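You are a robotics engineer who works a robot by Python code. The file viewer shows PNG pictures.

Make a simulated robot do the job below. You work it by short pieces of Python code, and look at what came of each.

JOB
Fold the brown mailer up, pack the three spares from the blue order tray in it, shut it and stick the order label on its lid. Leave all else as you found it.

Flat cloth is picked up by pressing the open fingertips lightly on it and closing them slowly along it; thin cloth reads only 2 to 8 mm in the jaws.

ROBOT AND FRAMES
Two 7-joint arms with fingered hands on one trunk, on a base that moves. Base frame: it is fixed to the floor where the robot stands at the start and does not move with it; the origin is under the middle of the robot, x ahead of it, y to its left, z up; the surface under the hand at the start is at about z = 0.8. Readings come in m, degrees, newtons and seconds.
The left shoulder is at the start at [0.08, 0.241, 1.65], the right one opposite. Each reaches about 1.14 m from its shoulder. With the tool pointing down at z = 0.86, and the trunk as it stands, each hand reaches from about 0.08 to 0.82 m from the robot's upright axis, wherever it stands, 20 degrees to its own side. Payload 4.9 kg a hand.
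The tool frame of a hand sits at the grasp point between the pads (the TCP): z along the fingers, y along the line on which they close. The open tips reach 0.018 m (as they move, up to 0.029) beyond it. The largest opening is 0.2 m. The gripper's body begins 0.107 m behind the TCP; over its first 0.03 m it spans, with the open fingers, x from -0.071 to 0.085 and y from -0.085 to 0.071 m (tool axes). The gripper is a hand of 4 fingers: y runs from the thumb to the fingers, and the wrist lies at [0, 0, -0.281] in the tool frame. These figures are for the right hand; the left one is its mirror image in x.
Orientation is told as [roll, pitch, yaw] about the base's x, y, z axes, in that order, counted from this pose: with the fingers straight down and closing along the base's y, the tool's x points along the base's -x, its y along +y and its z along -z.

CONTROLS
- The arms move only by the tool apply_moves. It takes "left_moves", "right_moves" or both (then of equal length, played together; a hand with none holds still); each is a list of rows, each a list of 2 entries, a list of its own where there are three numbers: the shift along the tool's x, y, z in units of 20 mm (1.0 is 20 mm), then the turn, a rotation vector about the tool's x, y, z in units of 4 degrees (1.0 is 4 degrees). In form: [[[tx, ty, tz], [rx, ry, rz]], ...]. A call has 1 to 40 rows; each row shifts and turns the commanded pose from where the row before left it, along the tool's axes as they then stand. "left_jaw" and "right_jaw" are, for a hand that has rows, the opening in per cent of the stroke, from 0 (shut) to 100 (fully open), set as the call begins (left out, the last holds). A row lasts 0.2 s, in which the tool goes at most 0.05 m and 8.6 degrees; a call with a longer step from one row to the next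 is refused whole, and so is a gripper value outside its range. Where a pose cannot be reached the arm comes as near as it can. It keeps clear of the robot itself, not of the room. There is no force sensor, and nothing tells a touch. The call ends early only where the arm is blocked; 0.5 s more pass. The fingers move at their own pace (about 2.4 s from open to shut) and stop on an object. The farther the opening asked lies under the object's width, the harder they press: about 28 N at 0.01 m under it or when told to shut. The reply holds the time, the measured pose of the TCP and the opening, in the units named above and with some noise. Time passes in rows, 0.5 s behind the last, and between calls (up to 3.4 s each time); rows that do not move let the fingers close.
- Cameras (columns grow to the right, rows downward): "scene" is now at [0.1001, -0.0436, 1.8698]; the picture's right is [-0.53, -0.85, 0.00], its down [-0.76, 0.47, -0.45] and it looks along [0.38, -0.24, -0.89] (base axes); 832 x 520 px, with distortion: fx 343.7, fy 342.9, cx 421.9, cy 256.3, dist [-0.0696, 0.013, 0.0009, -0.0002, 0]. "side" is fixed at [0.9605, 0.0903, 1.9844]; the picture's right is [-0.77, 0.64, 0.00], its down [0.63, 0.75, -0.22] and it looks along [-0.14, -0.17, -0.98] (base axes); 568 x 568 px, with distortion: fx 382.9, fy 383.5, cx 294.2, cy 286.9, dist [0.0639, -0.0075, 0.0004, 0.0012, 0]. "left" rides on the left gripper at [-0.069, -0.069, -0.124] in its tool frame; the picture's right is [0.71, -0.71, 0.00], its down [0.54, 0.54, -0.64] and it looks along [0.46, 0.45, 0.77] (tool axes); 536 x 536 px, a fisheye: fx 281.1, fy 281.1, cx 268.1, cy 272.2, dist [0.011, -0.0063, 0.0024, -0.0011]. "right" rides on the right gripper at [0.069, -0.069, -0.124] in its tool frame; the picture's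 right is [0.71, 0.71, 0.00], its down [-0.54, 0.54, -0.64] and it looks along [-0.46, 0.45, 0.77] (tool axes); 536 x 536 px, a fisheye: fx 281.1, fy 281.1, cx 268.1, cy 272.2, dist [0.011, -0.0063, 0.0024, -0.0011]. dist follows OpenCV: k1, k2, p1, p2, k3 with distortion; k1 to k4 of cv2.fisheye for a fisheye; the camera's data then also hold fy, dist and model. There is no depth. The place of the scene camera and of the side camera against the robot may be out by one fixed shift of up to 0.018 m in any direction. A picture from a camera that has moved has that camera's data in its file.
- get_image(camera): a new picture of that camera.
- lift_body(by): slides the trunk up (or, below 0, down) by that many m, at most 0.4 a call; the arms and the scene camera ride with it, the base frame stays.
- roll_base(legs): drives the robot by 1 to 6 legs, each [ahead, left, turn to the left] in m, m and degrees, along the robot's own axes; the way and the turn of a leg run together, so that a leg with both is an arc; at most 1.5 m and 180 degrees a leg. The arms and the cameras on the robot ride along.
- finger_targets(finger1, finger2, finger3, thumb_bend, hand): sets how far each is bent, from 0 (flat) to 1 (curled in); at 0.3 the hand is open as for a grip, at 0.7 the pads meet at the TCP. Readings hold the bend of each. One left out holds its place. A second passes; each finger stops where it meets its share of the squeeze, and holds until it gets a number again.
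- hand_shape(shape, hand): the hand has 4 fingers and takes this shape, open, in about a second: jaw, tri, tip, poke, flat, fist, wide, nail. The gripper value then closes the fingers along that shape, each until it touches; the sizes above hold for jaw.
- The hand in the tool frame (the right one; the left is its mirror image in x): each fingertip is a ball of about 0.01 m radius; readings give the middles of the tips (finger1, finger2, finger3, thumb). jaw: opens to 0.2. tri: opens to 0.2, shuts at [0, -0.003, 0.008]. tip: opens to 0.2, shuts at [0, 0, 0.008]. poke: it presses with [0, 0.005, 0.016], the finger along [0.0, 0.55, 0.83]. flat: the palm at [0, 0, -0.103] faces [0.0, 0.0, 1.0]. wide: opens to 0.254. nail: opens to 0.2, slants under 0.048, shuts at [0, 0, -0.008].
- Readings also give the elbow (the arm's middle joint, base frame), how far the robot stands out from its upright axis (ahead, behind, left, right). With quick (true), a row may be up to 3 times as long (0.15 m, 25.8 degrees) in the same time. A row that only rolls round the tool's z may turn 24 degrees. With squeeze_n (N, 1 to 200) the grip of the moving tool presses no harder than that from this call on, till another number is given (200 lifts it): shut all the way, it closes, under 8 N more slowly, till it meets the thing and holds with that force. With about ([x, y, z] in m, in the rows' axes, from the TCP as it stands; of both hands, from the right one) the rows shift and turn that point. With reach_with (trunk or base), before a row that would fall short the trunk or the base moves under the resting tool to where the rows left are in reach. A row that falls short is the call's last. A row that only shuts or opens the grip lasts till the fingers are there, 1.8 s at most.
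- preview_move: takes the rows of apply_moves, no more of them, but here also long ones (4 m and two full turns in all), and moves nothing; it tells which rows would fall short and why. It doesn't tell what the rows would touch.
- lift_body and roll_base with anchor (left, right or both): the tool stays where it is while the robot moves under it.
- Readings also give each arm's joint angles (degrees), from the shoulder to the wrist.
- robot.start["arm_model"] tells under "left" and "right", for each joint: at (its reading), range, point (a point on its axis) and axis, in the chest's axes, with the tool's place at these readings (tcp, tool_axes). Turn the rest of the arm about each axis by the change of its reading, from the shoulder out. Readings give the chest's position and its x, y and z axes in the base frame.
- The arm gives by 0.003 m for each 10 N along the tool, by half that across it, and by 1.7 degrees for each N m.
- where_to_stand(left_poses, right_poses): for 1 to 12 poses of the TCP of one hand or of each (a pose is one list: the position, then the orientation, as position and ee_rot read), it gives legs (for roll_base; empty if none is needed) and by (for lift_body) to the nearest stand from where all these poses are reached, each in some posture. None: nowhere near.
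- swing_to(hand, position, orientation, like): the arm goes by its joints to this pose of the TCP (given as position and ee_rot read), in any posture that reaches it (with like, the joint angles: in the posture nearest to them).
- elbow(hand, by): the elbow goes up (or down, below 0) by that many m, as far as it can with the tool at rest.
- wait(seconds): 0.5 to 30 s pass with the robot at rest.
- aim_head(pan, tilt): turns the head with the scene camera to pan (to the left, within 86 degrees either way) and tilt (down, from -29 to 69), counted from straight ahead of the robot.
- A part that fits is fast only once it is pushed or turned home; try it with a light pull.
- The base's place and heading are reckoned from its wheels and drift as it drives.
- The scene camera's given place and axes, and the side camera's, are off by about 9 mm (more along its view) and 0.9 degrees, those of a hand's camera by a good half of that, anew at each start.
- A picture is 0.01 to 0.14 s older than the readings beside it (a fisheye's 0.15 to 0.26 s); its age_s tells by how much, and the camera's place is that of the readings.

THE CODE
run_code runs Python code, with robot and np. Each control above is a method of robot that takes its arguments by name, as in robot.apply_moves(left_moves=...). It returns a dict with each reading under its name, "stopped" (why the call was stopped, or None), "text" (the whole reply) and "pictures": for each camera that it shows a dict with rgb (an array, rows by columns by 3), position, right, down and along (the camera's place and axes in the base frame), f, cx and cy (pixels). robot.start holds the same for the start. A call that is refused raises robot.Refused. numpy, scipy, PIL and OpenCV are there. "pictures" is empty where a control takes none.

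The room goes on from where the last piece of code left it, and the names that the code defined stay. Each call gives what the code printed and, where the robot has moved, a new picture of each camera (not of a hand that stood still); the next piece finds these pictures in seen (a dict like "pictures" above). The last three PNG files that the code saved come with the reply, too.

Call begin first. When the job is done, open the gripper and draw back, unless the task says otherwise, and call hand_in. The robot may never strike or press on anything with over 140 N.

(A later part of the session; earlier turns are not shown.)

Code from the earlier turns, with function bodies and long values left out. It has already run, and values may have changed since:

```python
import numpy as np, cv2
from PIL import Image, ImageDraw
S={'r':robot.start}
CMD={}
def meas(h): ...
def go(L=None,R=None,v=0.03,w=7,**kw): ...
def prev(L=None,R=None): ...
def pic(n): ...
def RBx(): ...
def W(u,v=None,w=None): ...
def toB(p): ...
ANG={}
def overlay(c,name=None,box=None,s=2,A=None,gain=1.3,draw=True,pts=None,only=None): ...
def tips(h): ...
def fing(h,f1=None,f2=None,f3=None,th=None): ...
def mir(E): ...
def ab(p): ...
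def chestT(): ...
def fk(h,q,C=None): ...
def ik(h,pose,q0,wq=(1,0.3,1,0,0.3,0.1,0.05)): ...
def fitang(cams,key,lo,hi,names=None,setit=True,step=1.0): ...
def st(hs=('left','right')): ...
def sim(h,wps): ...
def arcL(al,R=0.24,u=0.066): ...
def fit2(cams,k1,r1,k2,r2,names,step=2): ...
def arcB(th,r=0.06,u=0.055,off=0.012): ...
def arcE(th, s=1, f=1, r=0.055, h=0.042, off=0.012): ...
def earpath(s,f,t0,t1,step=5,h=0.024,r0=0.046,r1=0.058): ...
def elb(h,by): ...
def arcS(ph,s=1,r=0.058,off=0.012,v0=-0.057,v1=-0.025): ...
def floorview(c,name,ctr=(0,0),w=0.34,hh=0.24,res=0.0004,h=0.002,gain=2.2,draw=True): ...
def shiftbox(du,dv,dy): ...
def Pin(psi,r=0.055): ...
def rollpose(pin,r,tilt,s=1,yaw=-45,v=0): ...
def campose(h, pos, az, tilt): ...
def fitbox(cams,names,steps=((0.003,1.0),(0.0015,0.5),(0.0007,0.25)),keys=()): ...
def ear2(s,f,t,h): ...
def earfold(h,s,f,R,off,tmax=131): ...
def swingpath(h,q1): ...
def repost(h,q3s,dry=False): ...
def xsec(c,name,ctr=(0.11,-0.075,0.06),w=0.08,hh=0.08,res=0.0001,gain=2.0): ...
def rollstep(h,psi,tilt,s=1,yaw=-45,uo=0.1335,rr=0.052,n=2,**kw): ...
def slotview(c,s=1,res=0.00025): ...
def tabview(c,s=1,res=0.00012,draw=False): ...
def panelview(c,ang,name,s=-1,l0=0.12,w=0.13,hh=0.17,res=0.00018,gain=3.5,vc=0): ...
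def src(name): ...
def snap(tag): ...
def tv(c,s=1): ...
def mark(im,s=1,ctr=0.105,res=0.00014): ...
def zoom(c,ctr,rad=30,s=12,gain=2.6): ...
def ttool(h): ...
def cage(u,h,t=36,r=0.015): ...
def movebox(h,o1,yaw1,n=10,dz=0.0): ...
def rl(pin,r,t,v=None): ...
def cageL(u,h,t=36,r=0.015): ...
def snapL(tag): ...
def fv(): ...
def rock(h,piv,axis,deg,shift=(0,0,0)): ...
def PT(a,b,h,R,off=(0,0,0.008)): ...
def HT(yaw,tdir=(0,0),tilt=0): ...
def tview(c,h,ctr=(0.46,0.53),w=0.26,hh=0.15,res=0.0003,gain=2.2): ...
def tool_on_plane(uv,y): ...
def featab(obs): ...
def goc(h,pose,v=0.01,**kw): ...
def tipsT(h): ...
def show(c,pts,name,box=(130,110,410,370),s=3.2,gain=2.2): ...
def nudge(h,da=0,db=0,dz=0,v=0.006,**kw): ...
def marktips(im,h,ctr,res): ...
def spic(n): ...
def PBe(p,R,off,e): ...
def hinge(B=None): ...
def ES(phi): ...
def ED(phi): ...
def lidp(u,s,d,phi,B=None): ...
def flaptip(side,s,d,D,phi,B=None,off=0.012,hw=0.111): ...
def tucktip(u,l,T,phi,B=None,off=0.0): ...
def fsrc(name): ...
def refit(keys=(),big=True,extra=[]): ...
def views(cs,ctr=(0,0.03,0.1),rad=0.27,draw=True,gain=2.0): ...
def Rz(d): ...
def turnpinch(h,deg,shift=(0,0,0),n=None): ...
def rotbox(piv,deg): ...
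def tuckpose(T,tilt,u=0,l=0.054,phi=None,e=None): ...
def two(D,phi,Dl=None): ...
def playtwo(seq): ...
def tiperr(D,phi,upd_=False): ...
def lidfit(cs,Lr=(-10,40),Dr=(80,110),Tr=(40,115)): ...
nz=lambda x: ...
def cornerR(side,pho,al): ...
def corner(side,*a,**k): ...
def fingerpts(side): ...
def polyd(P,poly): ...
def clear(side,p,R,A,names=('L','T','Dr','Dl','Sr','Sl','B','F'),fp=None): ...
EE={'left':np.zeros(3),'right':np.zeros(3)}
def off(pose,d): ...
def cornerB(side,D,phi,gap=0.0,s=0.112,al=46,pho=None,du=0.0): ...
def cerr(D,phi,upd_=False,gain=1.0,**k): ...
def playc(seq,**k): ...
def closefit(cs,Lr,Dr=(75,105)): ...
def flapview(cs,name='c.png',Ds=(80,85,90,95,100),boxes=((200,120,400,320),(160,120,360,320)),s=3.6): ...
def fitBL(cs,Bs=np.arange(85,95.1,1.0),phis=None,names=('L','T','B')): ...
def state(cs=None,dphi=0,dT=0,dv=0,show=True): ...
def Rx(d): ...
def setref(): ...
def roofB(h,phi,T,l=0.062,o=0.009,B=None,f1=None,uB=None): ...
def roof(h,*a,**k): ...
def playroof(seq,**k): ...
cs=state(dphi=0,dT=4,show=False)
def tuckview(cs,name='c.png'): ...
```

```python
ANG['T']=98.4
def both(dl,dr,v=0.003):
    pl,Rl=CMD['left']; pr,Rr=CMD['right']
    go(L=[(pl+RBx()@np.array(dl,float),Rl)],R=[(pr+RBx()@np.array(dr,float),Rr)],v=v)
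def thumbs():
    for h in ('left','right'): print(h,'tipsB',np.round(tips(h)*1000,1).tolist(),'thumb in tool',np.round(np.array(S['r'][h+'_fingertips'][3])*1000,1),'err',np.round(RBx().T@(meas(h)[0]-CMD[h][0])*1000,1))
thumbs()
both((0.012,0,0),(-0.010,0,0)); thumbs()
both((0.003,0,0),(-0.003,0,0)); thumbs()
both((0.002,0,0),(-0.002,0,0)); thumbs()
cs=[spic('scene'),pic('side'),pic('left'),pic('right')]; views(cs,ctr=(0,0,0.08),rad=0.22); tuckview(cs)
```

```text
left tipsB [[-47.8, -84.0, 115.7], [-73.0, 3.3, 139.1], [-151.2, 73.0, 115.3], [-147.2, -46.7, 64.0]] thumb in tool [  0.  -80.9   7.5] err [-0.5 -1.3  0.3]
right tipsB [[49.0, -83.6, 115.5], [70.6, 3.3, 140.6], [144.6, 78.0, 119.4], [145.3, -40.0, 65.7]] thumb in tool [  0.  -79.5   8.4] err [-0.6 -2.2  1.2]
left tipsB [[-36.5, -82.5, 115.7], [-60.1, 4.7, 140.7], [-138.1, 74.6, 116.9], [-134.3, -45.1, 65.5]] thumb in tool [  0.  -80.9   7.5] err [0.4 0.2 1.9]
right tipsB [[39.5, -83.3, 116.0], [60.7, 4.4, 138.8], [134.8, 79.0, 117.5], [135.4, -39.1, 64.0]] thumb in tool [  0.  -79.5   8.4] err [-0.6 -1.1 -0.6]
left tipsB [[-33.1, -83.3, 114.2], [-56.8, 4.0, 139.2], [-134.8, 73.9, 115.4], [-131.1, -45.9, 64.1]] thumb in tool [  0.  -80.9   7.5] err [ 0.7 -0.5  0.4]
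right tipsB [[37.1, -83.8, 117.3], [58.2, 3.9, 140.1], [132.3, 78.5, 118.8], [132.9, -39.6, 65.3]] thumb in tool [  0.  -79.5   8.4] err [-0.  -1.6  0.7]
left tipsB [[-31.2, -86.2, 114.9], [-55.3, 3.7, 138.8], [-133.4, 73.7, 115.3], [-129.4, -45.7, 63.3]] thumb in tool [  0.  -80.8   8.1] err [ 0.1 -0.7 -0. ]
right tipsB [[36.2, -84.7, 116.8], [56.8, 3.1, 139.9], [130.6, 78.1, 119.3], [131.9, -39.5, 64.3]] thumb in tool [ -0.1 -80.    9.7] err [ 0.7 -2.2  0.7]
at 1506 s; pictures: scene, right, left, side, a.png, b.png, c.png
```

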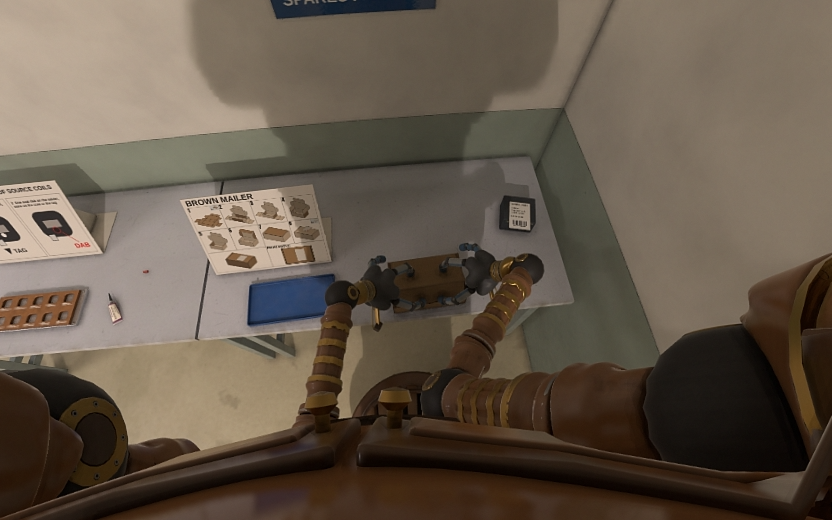

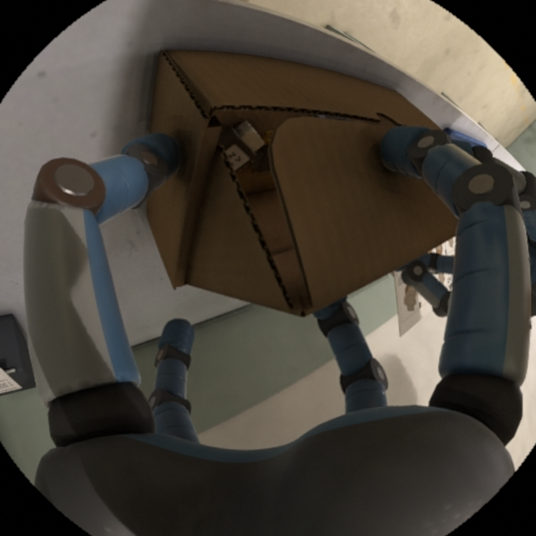

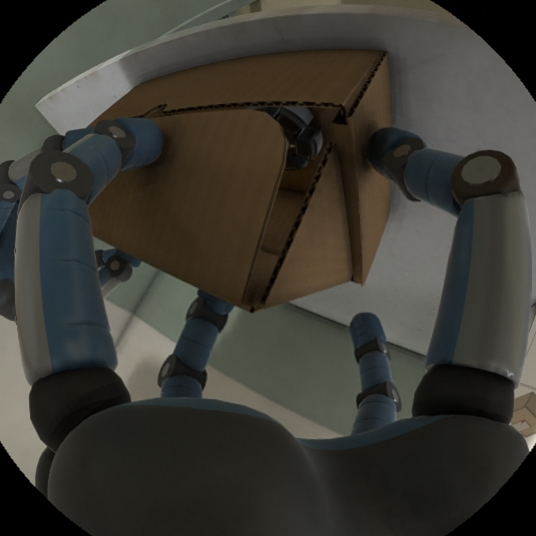

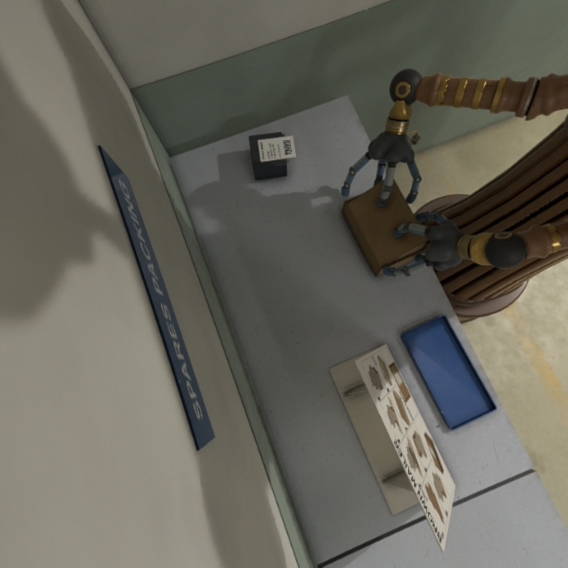

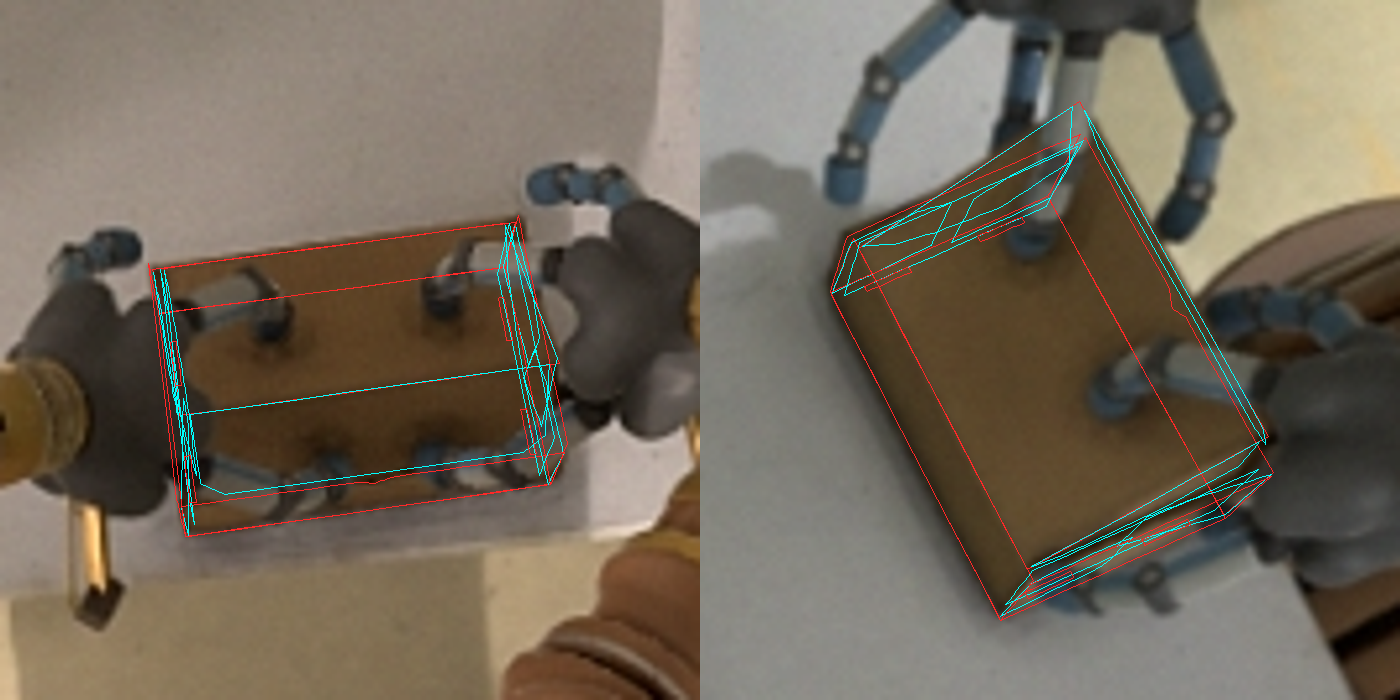

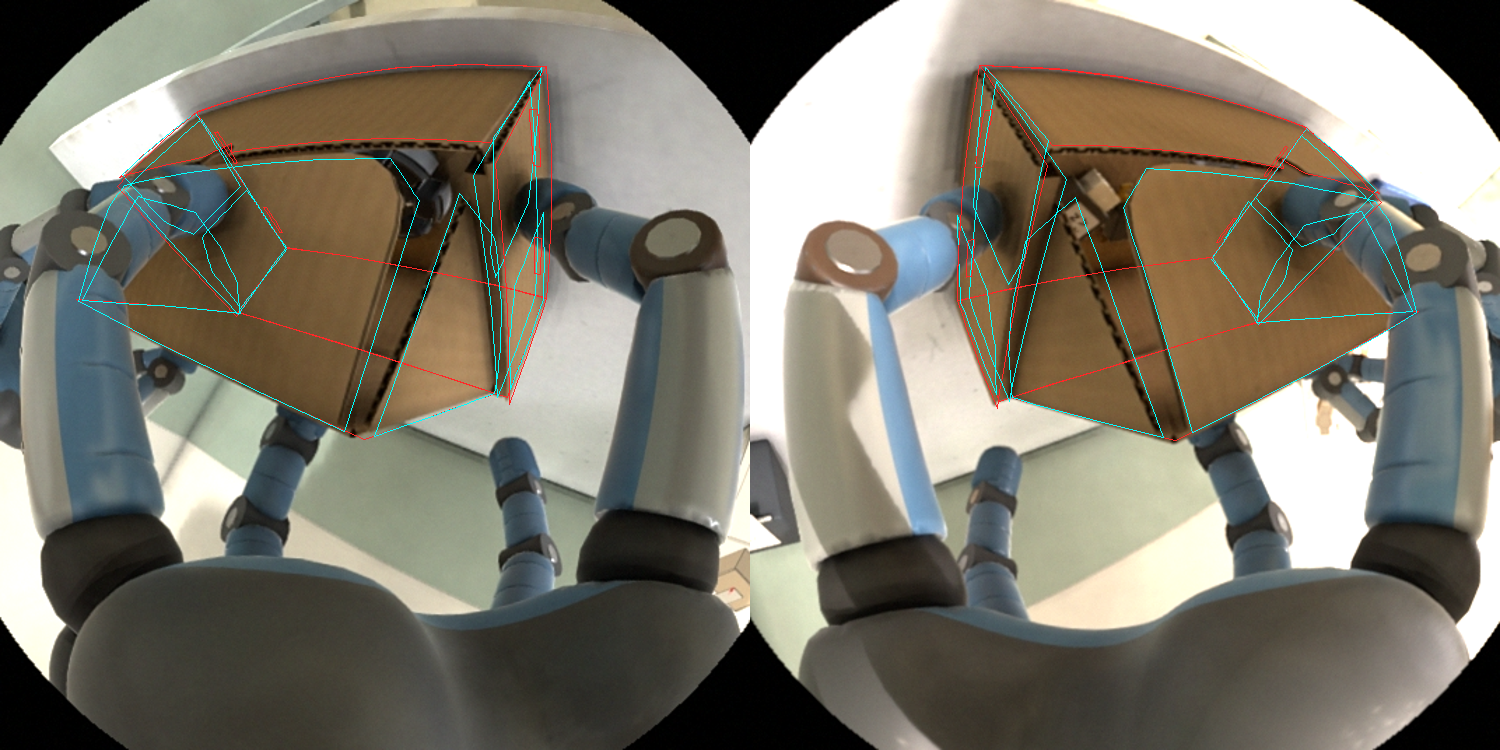

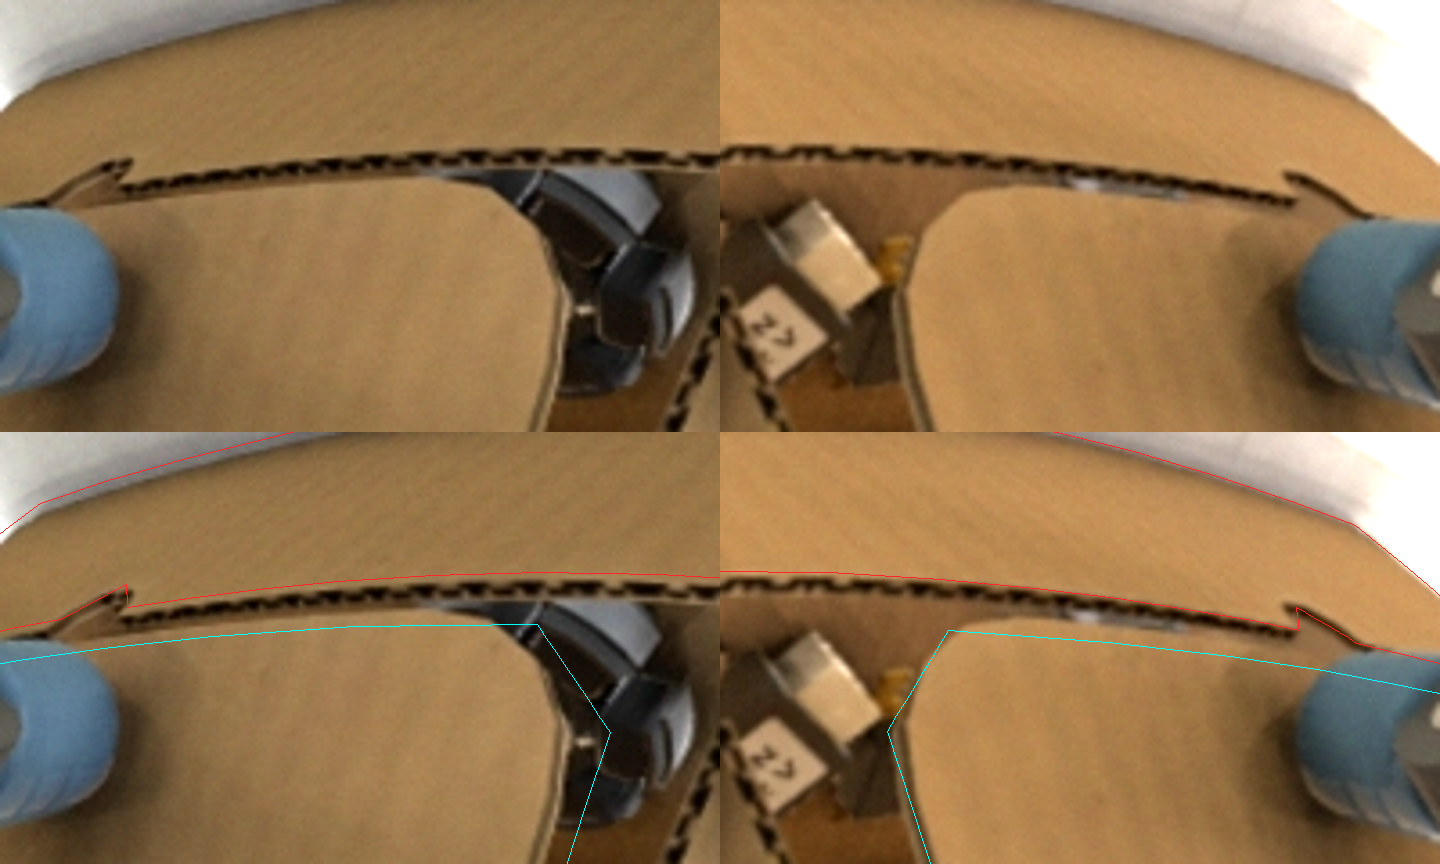

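```python
both((0.003,0,0),(-0.003,0,0)); thumbs()
fing('left',f1=0.41); fing('right',f1=0.41)
fing('left',f1=0.425); fing('right',f1=0.425); thumbs()
cs=[spic('scene'),pic('side'),pic('left'),pic('right')]
fitbox(cs,['base','F','Sr','Sl','Ir','Il'],steps=((0.003,1.0),(0.0015,0.5),(0.0007,0.25)),keys=('F',))
fitBL(cs,Bs=np.arange(85,95.1,1.5),names=('L','B'))
fitang(cs,'T',94,110)
print(ANG,np.round(tucktip(0,0.075,ANG['T'],180-ANG['B']-ANG['L']),4))
views(cs,ctr=(0,0,0.08),rad=0.22); tuckview(cs)
```

```text
left tipsB [[-26.0, -86.8, 116.3], [-51.9, 3.1, 139.8], [-130.6, 74.2, 116.2], [-127.8, -45.9, 63.7]] thumb in tool [ -0.1 -82.    8.2] err [-0.1 -0.3  0.8]
right tipsB [[33.3, -86.1, 115.2], [54.1, 3.3, 139.0], [128.1, 78.2, 118.8], [131.1, -40.3, 63.5]] thumb in tool [ -0.1 -81.5   8.1] err [ 1.  -2.  -0.2]
left tipsB [[-30.4, -79.4, 116.5], [-51.4, 3.3, 140.3], [-130.0, 74.5, 117.1], [-129.9, -47.4, 65.9]] thumb in tool [  0.  -83.7   4.1] err [0.7 0.1 1.4]
right tipsB [[38.3, -79.7, 114.8], [54.8, 3.3, 139.8], [128.8, 78.8, 119.4], [129.7, -38.6, 64.9]] thumb in tool [  0.1 -79.1   9.8] err [ 2.  -1.6  0.6]
score 990.2 moved [0.6 7.4 0. ] 0.0 ab [0.4697 0.0765 0.8   ] -15.5 {'F': 86.4}
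[(579, np.float64(94.0), np.float64(30.0)), (541, np.float64(92.5), np.float64(30.0)), (502, np.float64(92.5), np.float64(29.0)), (491, np.float64(94.0), np.float64(31.0))]
T [(94.0, 239.8)] med 167.6
{'F': 86.375, 'B': 94.0, 'L': 56.0, 'eBr': 87, 'eFr': 92, 'Sr': 90, 'Ir': 180, 'eBl': 92.0, 'eFl': 97.0, 'Sl': 90, 'Il': 180, 'Dr': 93, 'Dl': 93, 'T': 94.0} [ 0.     -0.0894  0.0884]
at 1513 s; pictures: scene, left, side, a.png, b.png, c.png
```

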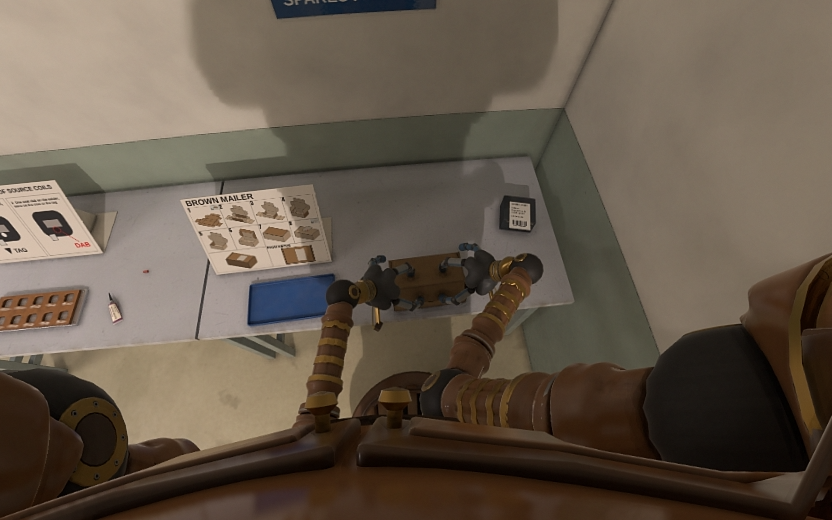

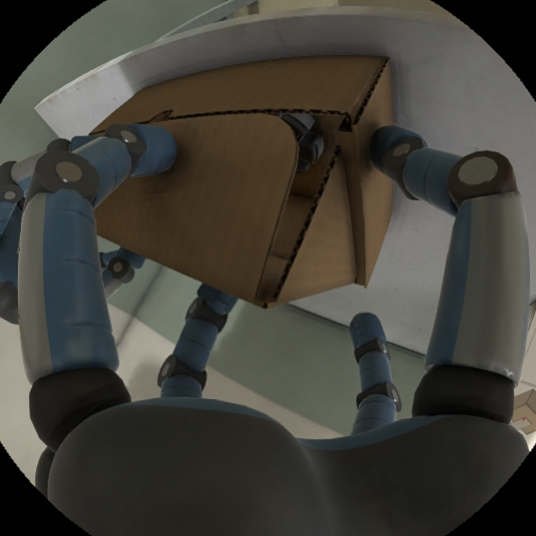

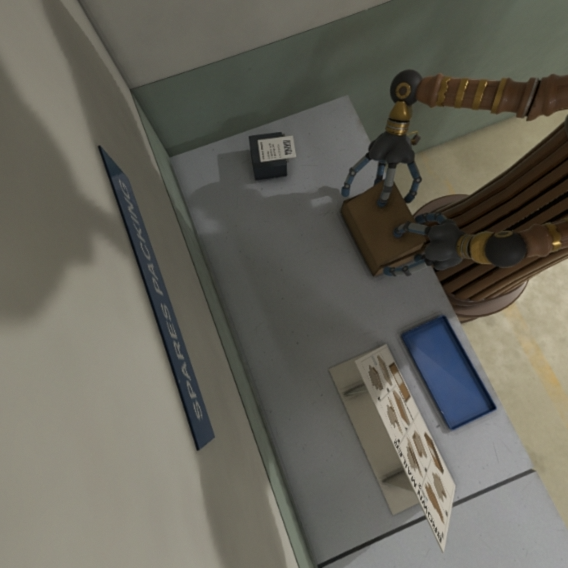

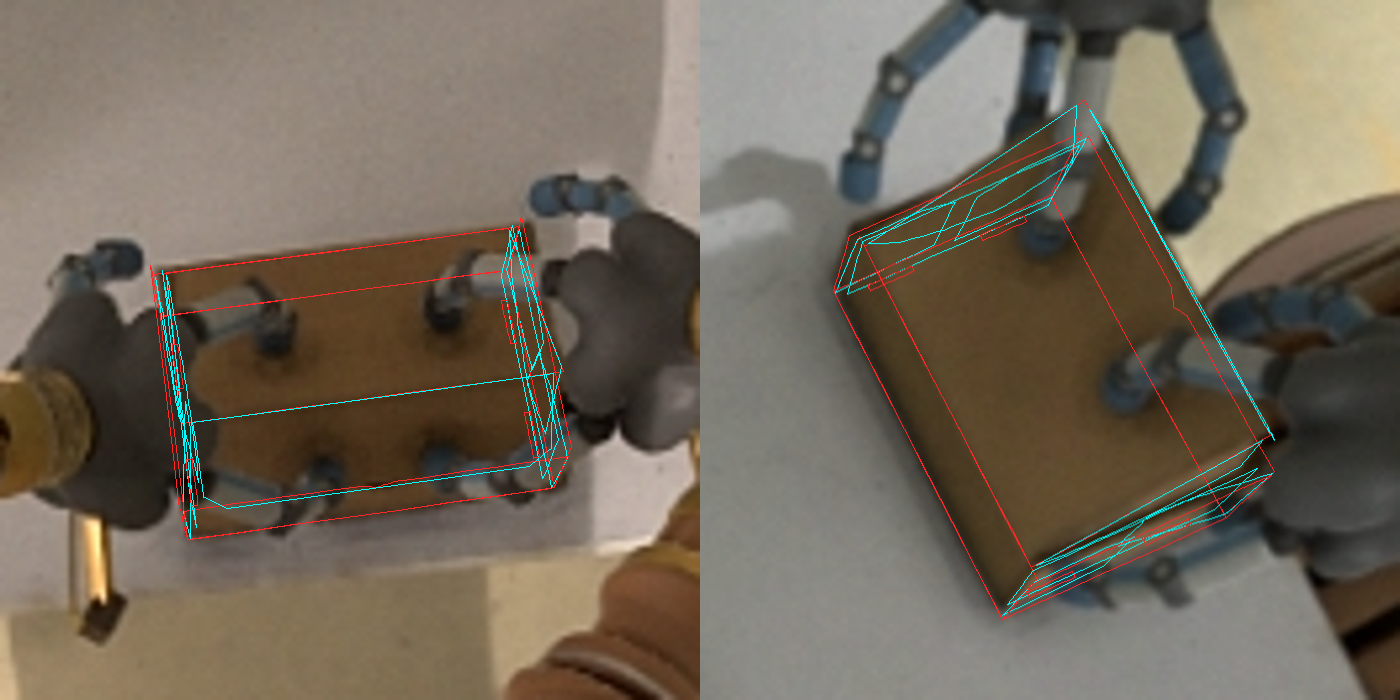

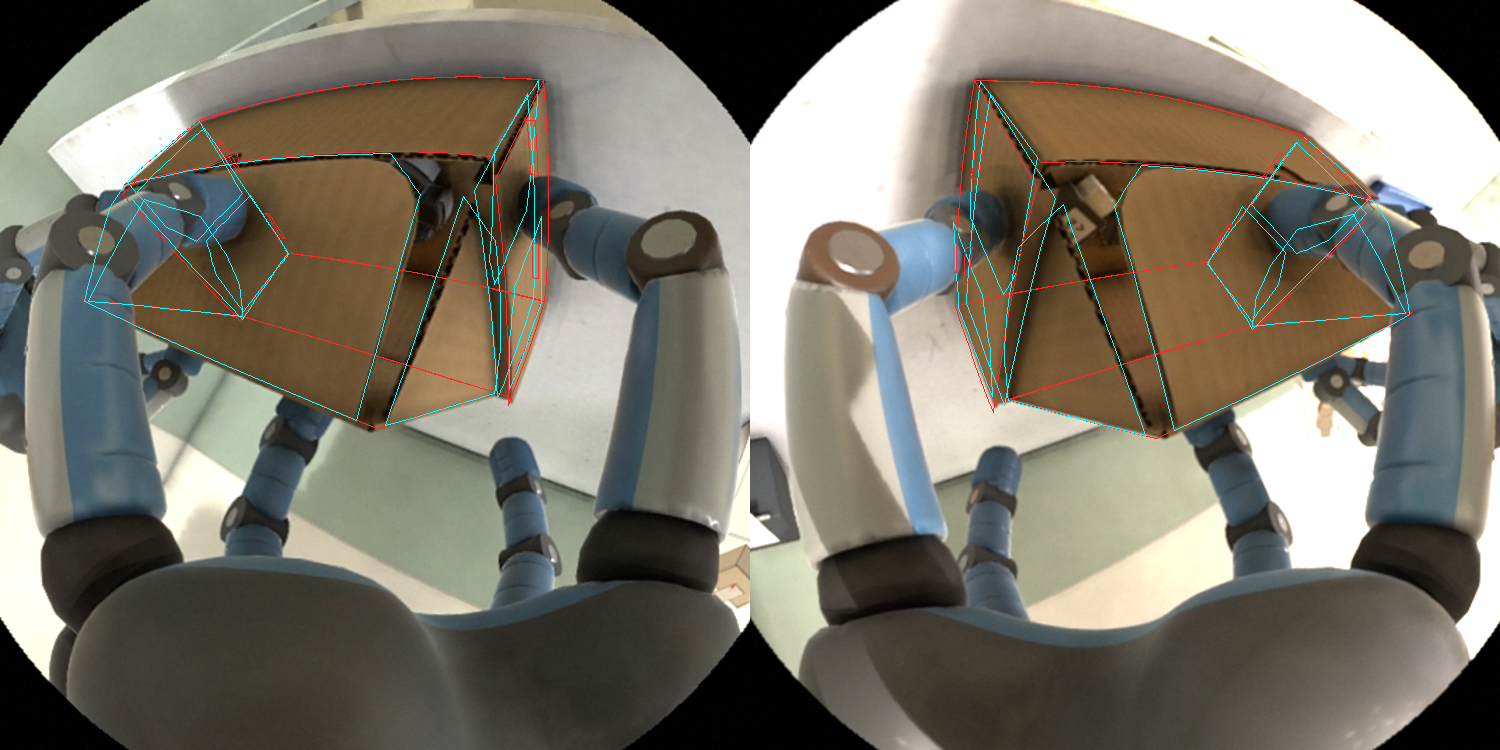

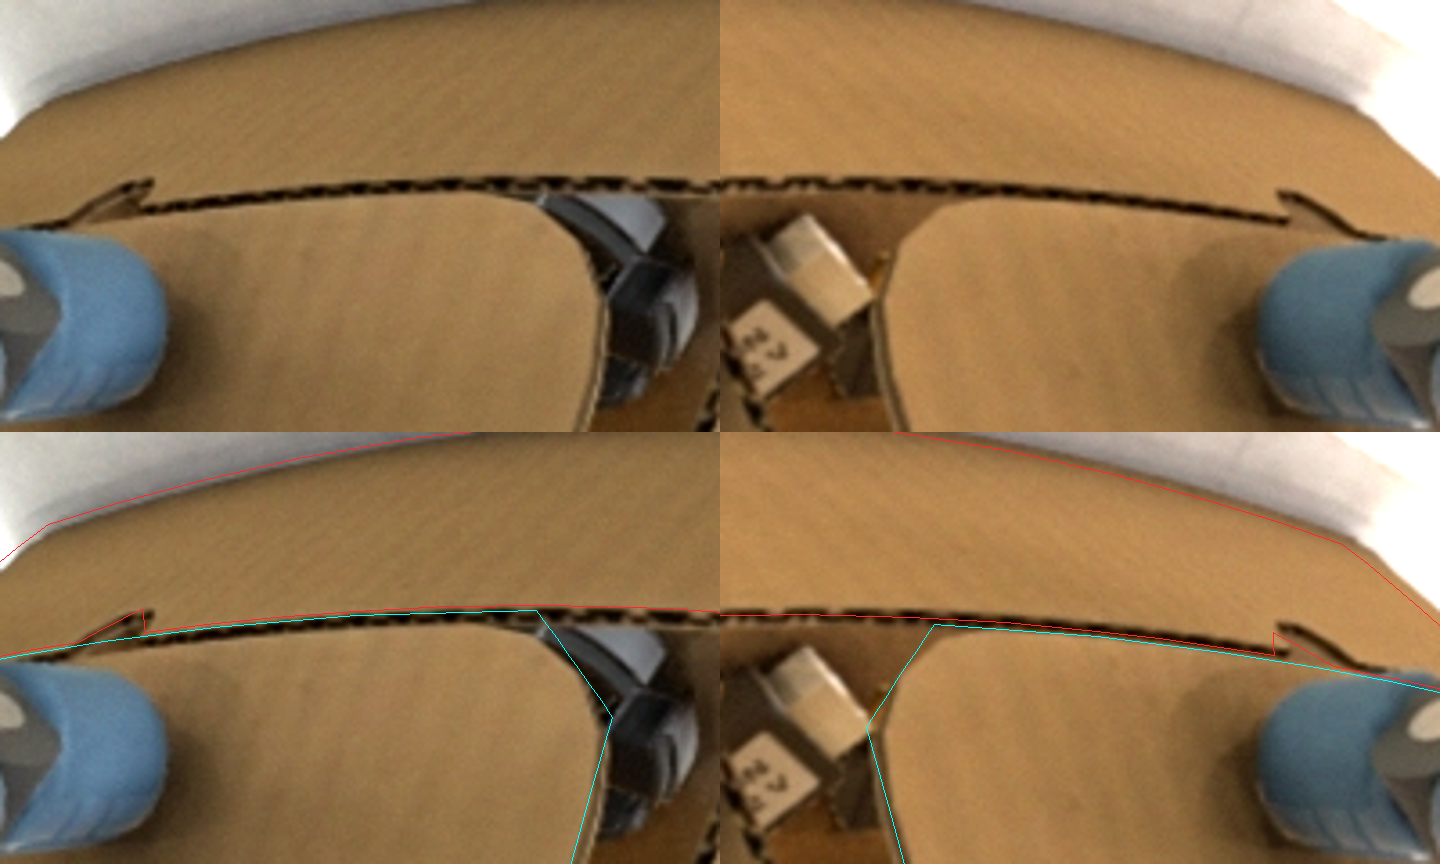

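```python
ANG['T']=95; ANG['B']=92.5; ANG['L']=180-92.5-30
both((-0.006,0,0),(0.006,0,0))
fing('left',f1=0.37); fing('right',f1=0.37)
both((-0.006,0.008,0.006),(0.01,0.008,0.006))
fing('left',f1=0.33); fing('right',f1=0.2)
p,R=CMD['right']
go(R=[(p+RBx()@np.array([0.02,0,0.02]),R),(p+RBx()@np.array([0.07,0.0,0.10]),R)],v=0.012)
cs=state(dphi=4,dT=-12); st()
```

```text
dv 0.003
score 1129.2 moved [1.6 1.4 0. ] -0.25 ab [0.4742 0.0751 0.8   ] -15.75 {}
[(697, np.float64(94.0), np.float64(32.0)), (679, np.float64(92.5), np.float64(32.0)), (672, np.float64(92.5), np.float64(31.0)), (672, np.float64(91.0), np.float64(31.0))]
T [(82.0, 260.3), (68.0, 170.4), (98.0, 138.2)] med 160.3
phi 32.0 B 94.0 T 82.0
L tcpB [-0.0917 -0.019   0.127 ] err [ 2.  -0.5 -0.9] [-0.1 -0.1 -0.1] w 0.115 q [ 18 -17 -22  94  30 -54 -63] elb ab [-0.05  0.37  1.27]
   tips [[-30, -101, 121], [-63, 1, 145], [-143, 69, 120], [-137, -50, 69]] [0.33, 0.59, 0.33, 0.42]
R tcpB [ 0.1638 -0.0153  0.229 ] err [-0.6 -1.5  0.1] [-0.1  0.5  0. ] w 0.1331 q [ -80   19  122  102   24 -102 -104] elb ab [0.08 0.04 1.27]
   tips [[101, -124, 228], [136, 0, 246], [210, 76, 224], [211, -42, 171]] [0.2, 0.6, 0.33, 0.41]
at 1525 s; pictures: scene, right, left, side, a.png, b.png
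```

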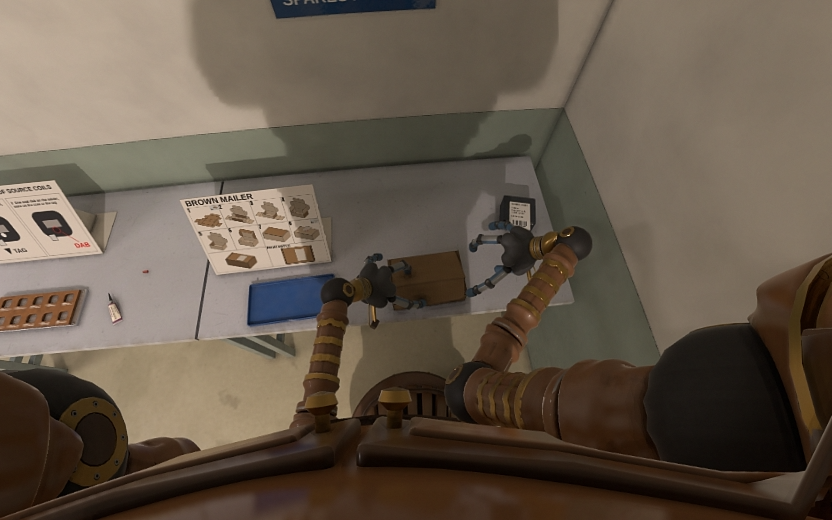

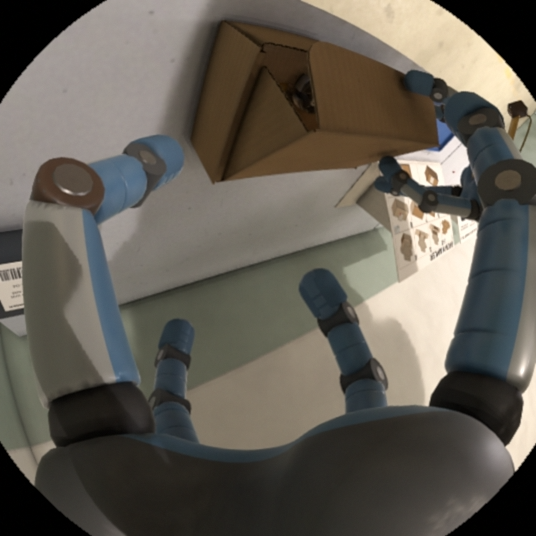

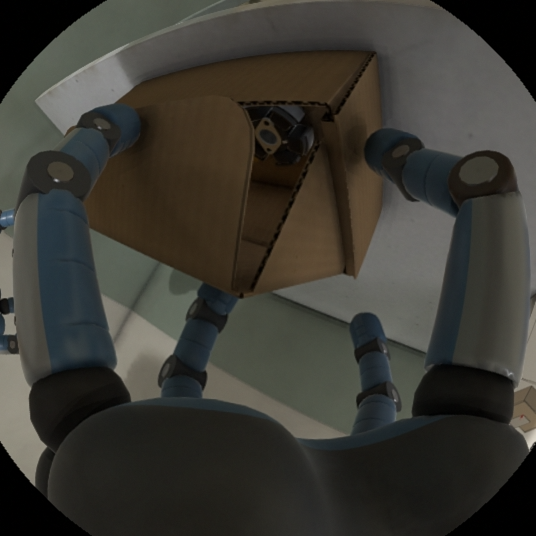

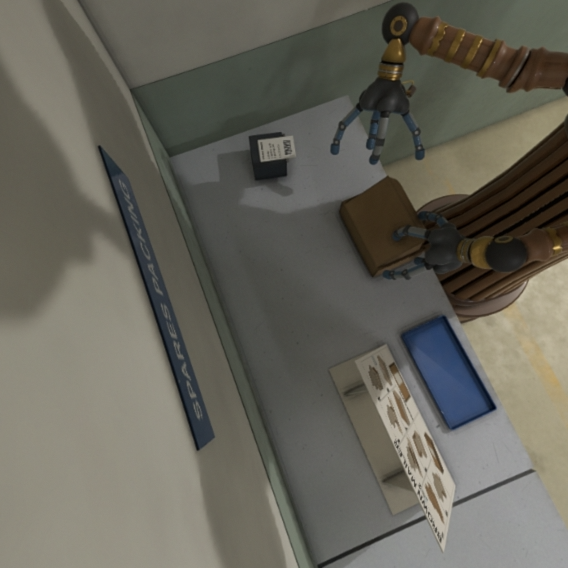

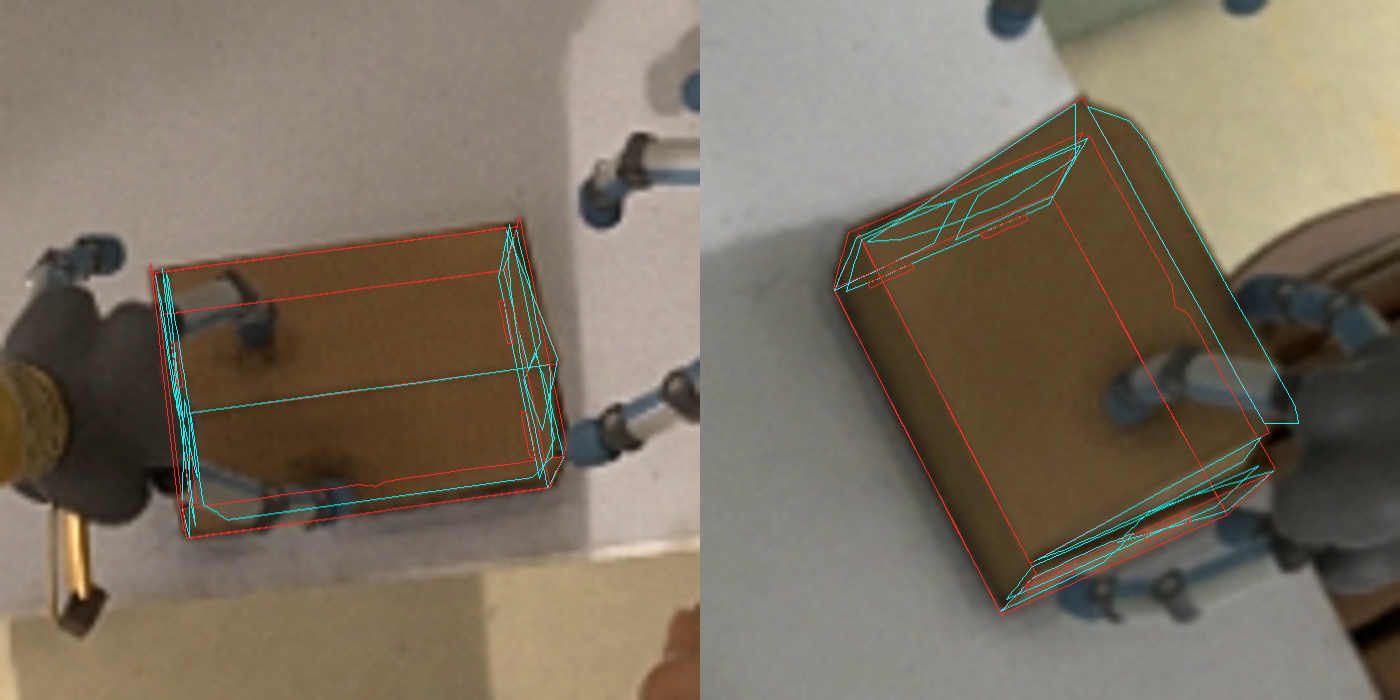

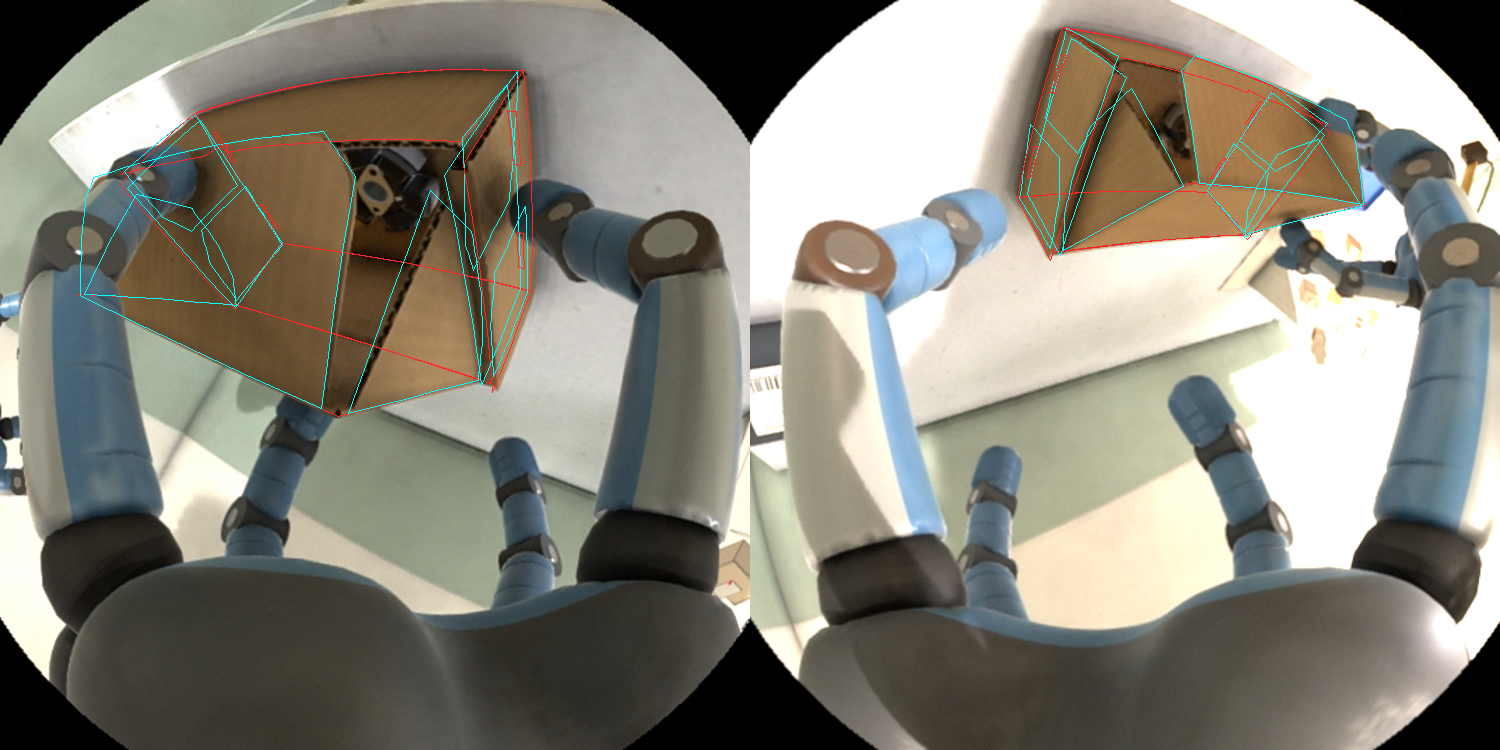

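```python
ANG['B']=92.5; ANG['L']=180-92.5-32
for i in range(2): fing('right',f1=0.33,f2=0.12,f3=0.36,th=0.43)
tR=np.array(S['r']['right_fingertips']); print(np.round(tR*1000).tolist())
def spanB(p3,gam=20,beta=42):
    g,b=np.radians(gam),np.radians(beta)
    x=np.array([0,-np.cos(g),np.sin(g)]); z=np.array([-np.sin(b),-np.cos(b)*np.sin(g),-np.cos(b)*np.cos(g)]); R=np.column_stack([x,np.cross(z,x),z])
    return np.array(p3)-R@tR[2],R
def span(p3,**k):
    p,R=spanB(p3,**k); return (W(p)+EE['right'],RBx()@R)
def fpts(t,side=1):
    out={}
    for n,tip in zip(('f1','f2','f3','th'),t):
        r=np.hypot(tip[0],tip[1]); d=tip[:2]/r
        pr=np.interp(r,[0.015,0.036,0.055,0.11,0.14],[0.054,0.069,0.081,0.10,0.097]); pz=np.interp(r,[0.055,0.11,0.14],[-0.047,-0.06,-0.06])
        P=np.array([[*(d*0.048),-0.115],[*(d*pr),pz],tip]); out[n]=np.vstack([np.linspace(P[0],P[1],8),np.linspace(P[1],P[2],10)])
    out['cam']=np.array([[0.069*side,-0.069,-0.124]]); out['palm']=np.array([[0.06*np.cos(a),0.06*np.sin(a),-0.115] for a in np.linspace(0,6.28,16)])
    return out
EE['right']=np.zeros(3)
p,R=spanB((0.085,0.090,0.048)); print(np.round((tR@R.T+p)*1000).tolist(),clear(1,p,R,{'T':87},fp=fpts(tR)))
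WR=[span((0.14,0.096,0.17)),span((0.085,0.096,0.12)),span((0.085,0.096,0.05)),span((0.085,0.09,0.048))]
prev(None,WR); sim('right',WR)
```

```text
[[103.0, 0.0, 8.0], [0.0, 136.0, -8.0], [-95.0, 0.0, 8.0], [-1.0, -72.0, 7.0]]
[[85.0, -97.0, 116.0], [-5.0, 35.0, 177.0], [85.0, 90.0, 48.0], [140.0, -15.0, 36.0]] {'f1': ('T', 11), 'f2': ('L', 60), 'f3': ('B', 13), 'th': ('Sr', 19), 'cam': ('L', 114), 'palm': ('Dr', 66)}
every row is in reach
right fingertips at the last pose, as now bent (base frame): [[0.357, -0.129, 0.916], [0.509, -0.078, 0.978], [0.536, -0.179, 0.848], [0.42, -0.203, 0.836]]
[ -74    8  105   95   31 -104  -96] elb [ 0.07 -0.03  1.26] wr [ 0.42 -0.26  1.24] 0.0001
[-87 -11  98  89  51 -98 -83] elb [ 0.05 -0.16  1.27] wr [ 0.45 -0.26  1.23] 0.0147
[-107  -23  103   78   65  -94  -80] elb [ 0.11 -0.24  1.3 ] wr [ 0.51 -0.27  1.22] 0.0094
[-107  -31  102   69   74  -94  -82] elb [ 0.12 -0.29  1.33] wr [ 0.51 -0.35  1.21] 0.0889
[-107  -31   99   67   75  -90  -82] elb [ 0.12 -0.29  1.32] wr [ 0.51 -0.34  1.18] 0.0996
[-107  -31   96   65   77  -85  -83] elb [ 0.12 -0.28  1.32] wr [ 0.5  -0.33  1.16] 0.1169
[-107  -31   95   58   80  -81  -87] elb [ 0.12 -0.29  1.33] wr [ 0.48 -0.36  1.12] 0.1433
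[-107  -32   94   50   84  -76  -92] elb [ 0.12 -0.29  1.33] wr [ 0.45 -0.38  1.09] 0.1737
[-107  -32   92   52   84  -76  -92] elb [ 0.12 -0.29  1.33] wr [ 0.45 -0.37  1.09] 0.1567
[-107  -32   92   52   84  -76  -92] elb [ 0.12 -0.29  1.33] wr [ 0.45 -0.37  1.09] 0.1567
at 1528 s; pictures: scene, right, side
```

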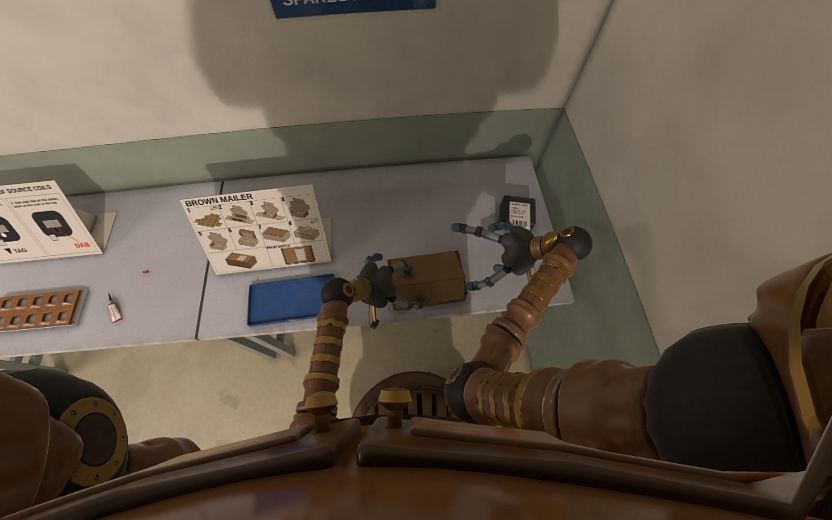

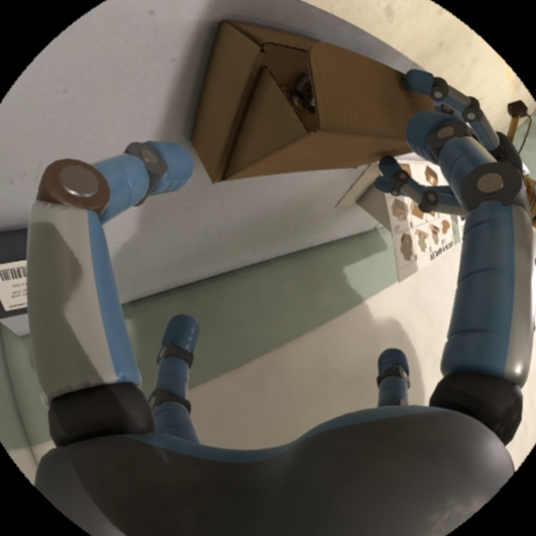

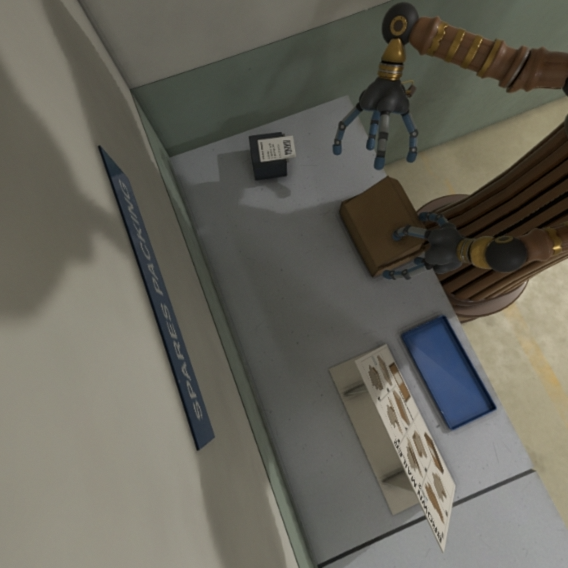

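```python
for n in ('repost','elb','ik'): fsrc(n)
tgt=span((0.16,0.096,0.22))
q0=np.array(S['r']['right_joint angles'],float); C=chestT()
for q1 in (0,-15,-30):
    for pose in (tgt,WR[-1]):
        q,e=ik('right',pose,[q1,25,40,80,-10,-90,-110],wq=(1,0.2,0.2,0,0.3,0.1,0)); p,R,pts=fk('right',q,C); print(q1,np.round(q).astype(int),round(e,4),'elb',np.round(ab(pts[3]),2))
q,e=ik('right',tgt,[-15,25,40,80,-10,-90,-110],wq=(1,0.2,0.2,0,0.3,0.1,0))
for f in np.linspace(0,1,8):
    p,R,pts=fk('right',q0+(q-q0)*f,C); print(np.round(toB(p),3),'elb',np.round(ab(pts[3]),2),'wr',np.round(ab(pts[5]),2),np.round([toB(p+R@t) for t in tR],2).tolist())
```

```text
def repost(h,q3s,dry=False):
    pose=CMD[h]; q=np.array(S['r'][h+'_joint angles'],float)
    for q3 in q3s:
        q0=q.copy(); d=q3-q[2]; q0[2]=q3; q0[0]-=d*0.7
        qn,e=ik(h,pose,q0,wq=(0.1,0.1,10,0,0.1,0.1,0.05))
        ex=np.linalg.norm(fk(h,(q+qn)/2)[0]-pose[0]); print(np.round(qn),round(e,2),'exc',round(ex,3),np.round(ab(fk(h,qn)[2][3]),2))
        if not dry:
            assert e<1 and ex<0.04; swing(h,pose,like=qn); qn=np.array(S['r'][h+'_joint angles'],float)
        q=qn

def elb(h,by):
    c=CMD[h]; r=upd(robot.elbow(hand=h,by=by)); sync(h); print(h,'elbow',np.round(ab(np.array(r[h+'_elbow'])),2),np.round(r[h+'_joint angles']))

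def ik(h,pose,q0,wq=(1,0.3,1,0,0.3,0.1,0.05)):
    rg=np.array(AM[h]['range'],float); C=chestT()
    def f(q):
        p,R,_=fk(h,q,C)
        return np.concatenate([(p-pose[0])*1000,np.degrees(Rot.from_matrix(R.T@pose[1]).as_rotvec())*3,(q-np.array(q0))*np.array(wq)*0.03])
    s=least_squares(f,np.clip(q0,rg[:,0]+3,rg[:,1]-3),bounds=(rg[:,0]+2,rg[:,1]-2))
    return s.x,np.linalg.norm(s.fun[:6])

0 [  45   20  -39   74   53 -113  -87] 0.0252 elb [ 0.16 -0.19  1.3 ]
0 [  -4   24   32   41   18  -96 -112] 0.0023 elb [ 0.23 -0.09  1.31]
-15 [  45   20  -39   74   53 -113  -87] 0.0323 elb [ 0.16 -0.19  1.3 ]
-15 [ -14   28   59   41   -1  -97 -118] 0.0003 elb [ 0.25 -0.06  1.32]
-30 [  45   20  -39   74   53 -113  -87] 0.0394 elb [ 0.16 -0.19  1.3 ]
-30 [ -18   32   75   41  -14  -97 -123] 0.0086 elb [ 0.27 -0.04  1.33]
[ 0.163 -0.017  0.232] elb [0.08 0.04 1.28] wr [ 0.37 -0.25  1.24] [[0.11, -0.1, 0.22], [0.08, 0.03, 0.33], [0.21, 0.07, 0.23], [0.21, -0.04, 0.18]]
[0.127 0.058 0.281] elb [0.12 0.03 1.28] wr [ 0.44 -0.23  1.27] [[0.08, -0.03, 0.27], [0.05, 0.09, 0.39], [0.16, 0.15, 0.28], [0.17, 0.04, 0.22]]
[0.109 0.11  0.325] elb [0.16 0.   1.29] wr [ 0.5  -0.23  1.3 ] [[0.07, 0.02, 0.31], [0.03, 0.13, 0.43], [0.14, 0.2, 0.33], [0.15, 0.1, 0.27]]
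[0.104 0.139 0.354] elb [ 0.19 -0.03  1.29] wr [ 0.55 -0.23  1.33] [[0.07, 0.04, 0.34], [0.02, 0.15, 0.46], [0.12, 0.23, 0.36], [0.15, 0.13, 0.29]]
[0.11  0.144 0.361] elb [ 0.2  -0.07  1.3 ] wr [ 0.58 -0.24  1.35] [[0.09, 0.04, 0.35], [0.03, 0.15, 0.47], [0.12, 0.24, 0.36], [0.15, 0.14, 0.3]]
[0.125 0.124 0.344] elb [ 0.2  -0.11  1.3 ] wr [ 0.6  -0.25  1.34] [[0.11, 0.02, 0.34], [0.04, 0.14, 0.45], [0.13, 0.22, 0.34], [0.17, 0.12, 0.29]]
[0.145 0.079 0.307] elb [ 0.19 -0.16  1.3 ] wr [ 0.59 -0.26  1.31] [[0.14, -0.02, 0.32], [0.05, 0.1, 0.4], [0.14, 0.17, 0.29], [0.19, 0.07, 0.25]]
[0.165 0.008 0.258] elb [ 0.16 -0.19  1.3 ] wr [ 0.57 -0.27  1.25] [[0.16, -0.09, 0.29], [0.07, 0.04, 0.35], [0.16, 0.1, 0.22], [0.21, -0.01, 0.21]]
at 1528 s; pictures: none, as the robot has not moved
```

```python
p,R=CMD['right']; go(R=[(p+RBx()@np.array([0.01,0.03,0.01]),R)],v=0.015)
repost('right',[105,88,70,52,35],dry=True)
```

```text
[ -66.   19.  109.   98.   21. -103. -104.] 0.27 exc 0.002 [0.11 0.03 1.28]
[ -66.   19.  109.   98.   22. -103. -103.] 1.35 exc 0.0 [0.11 0.03 1.28]
[-62. -16.  70.  98.  53. -79. -74.] 0.0 exc 0.054 [-0.   -0.18  1.27]
[-33.  -6.  52.  98.  45. -88. -82.] 0.0 exc 0.013 [ 0.02 -0.11  1.26]
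[-14.  -4.  35.  98.  43. -90. -84.] 0.0 exc 0.002 [ 0.03 -0.1   1.26]
at 1529 s; pictures: scene, right, side
```

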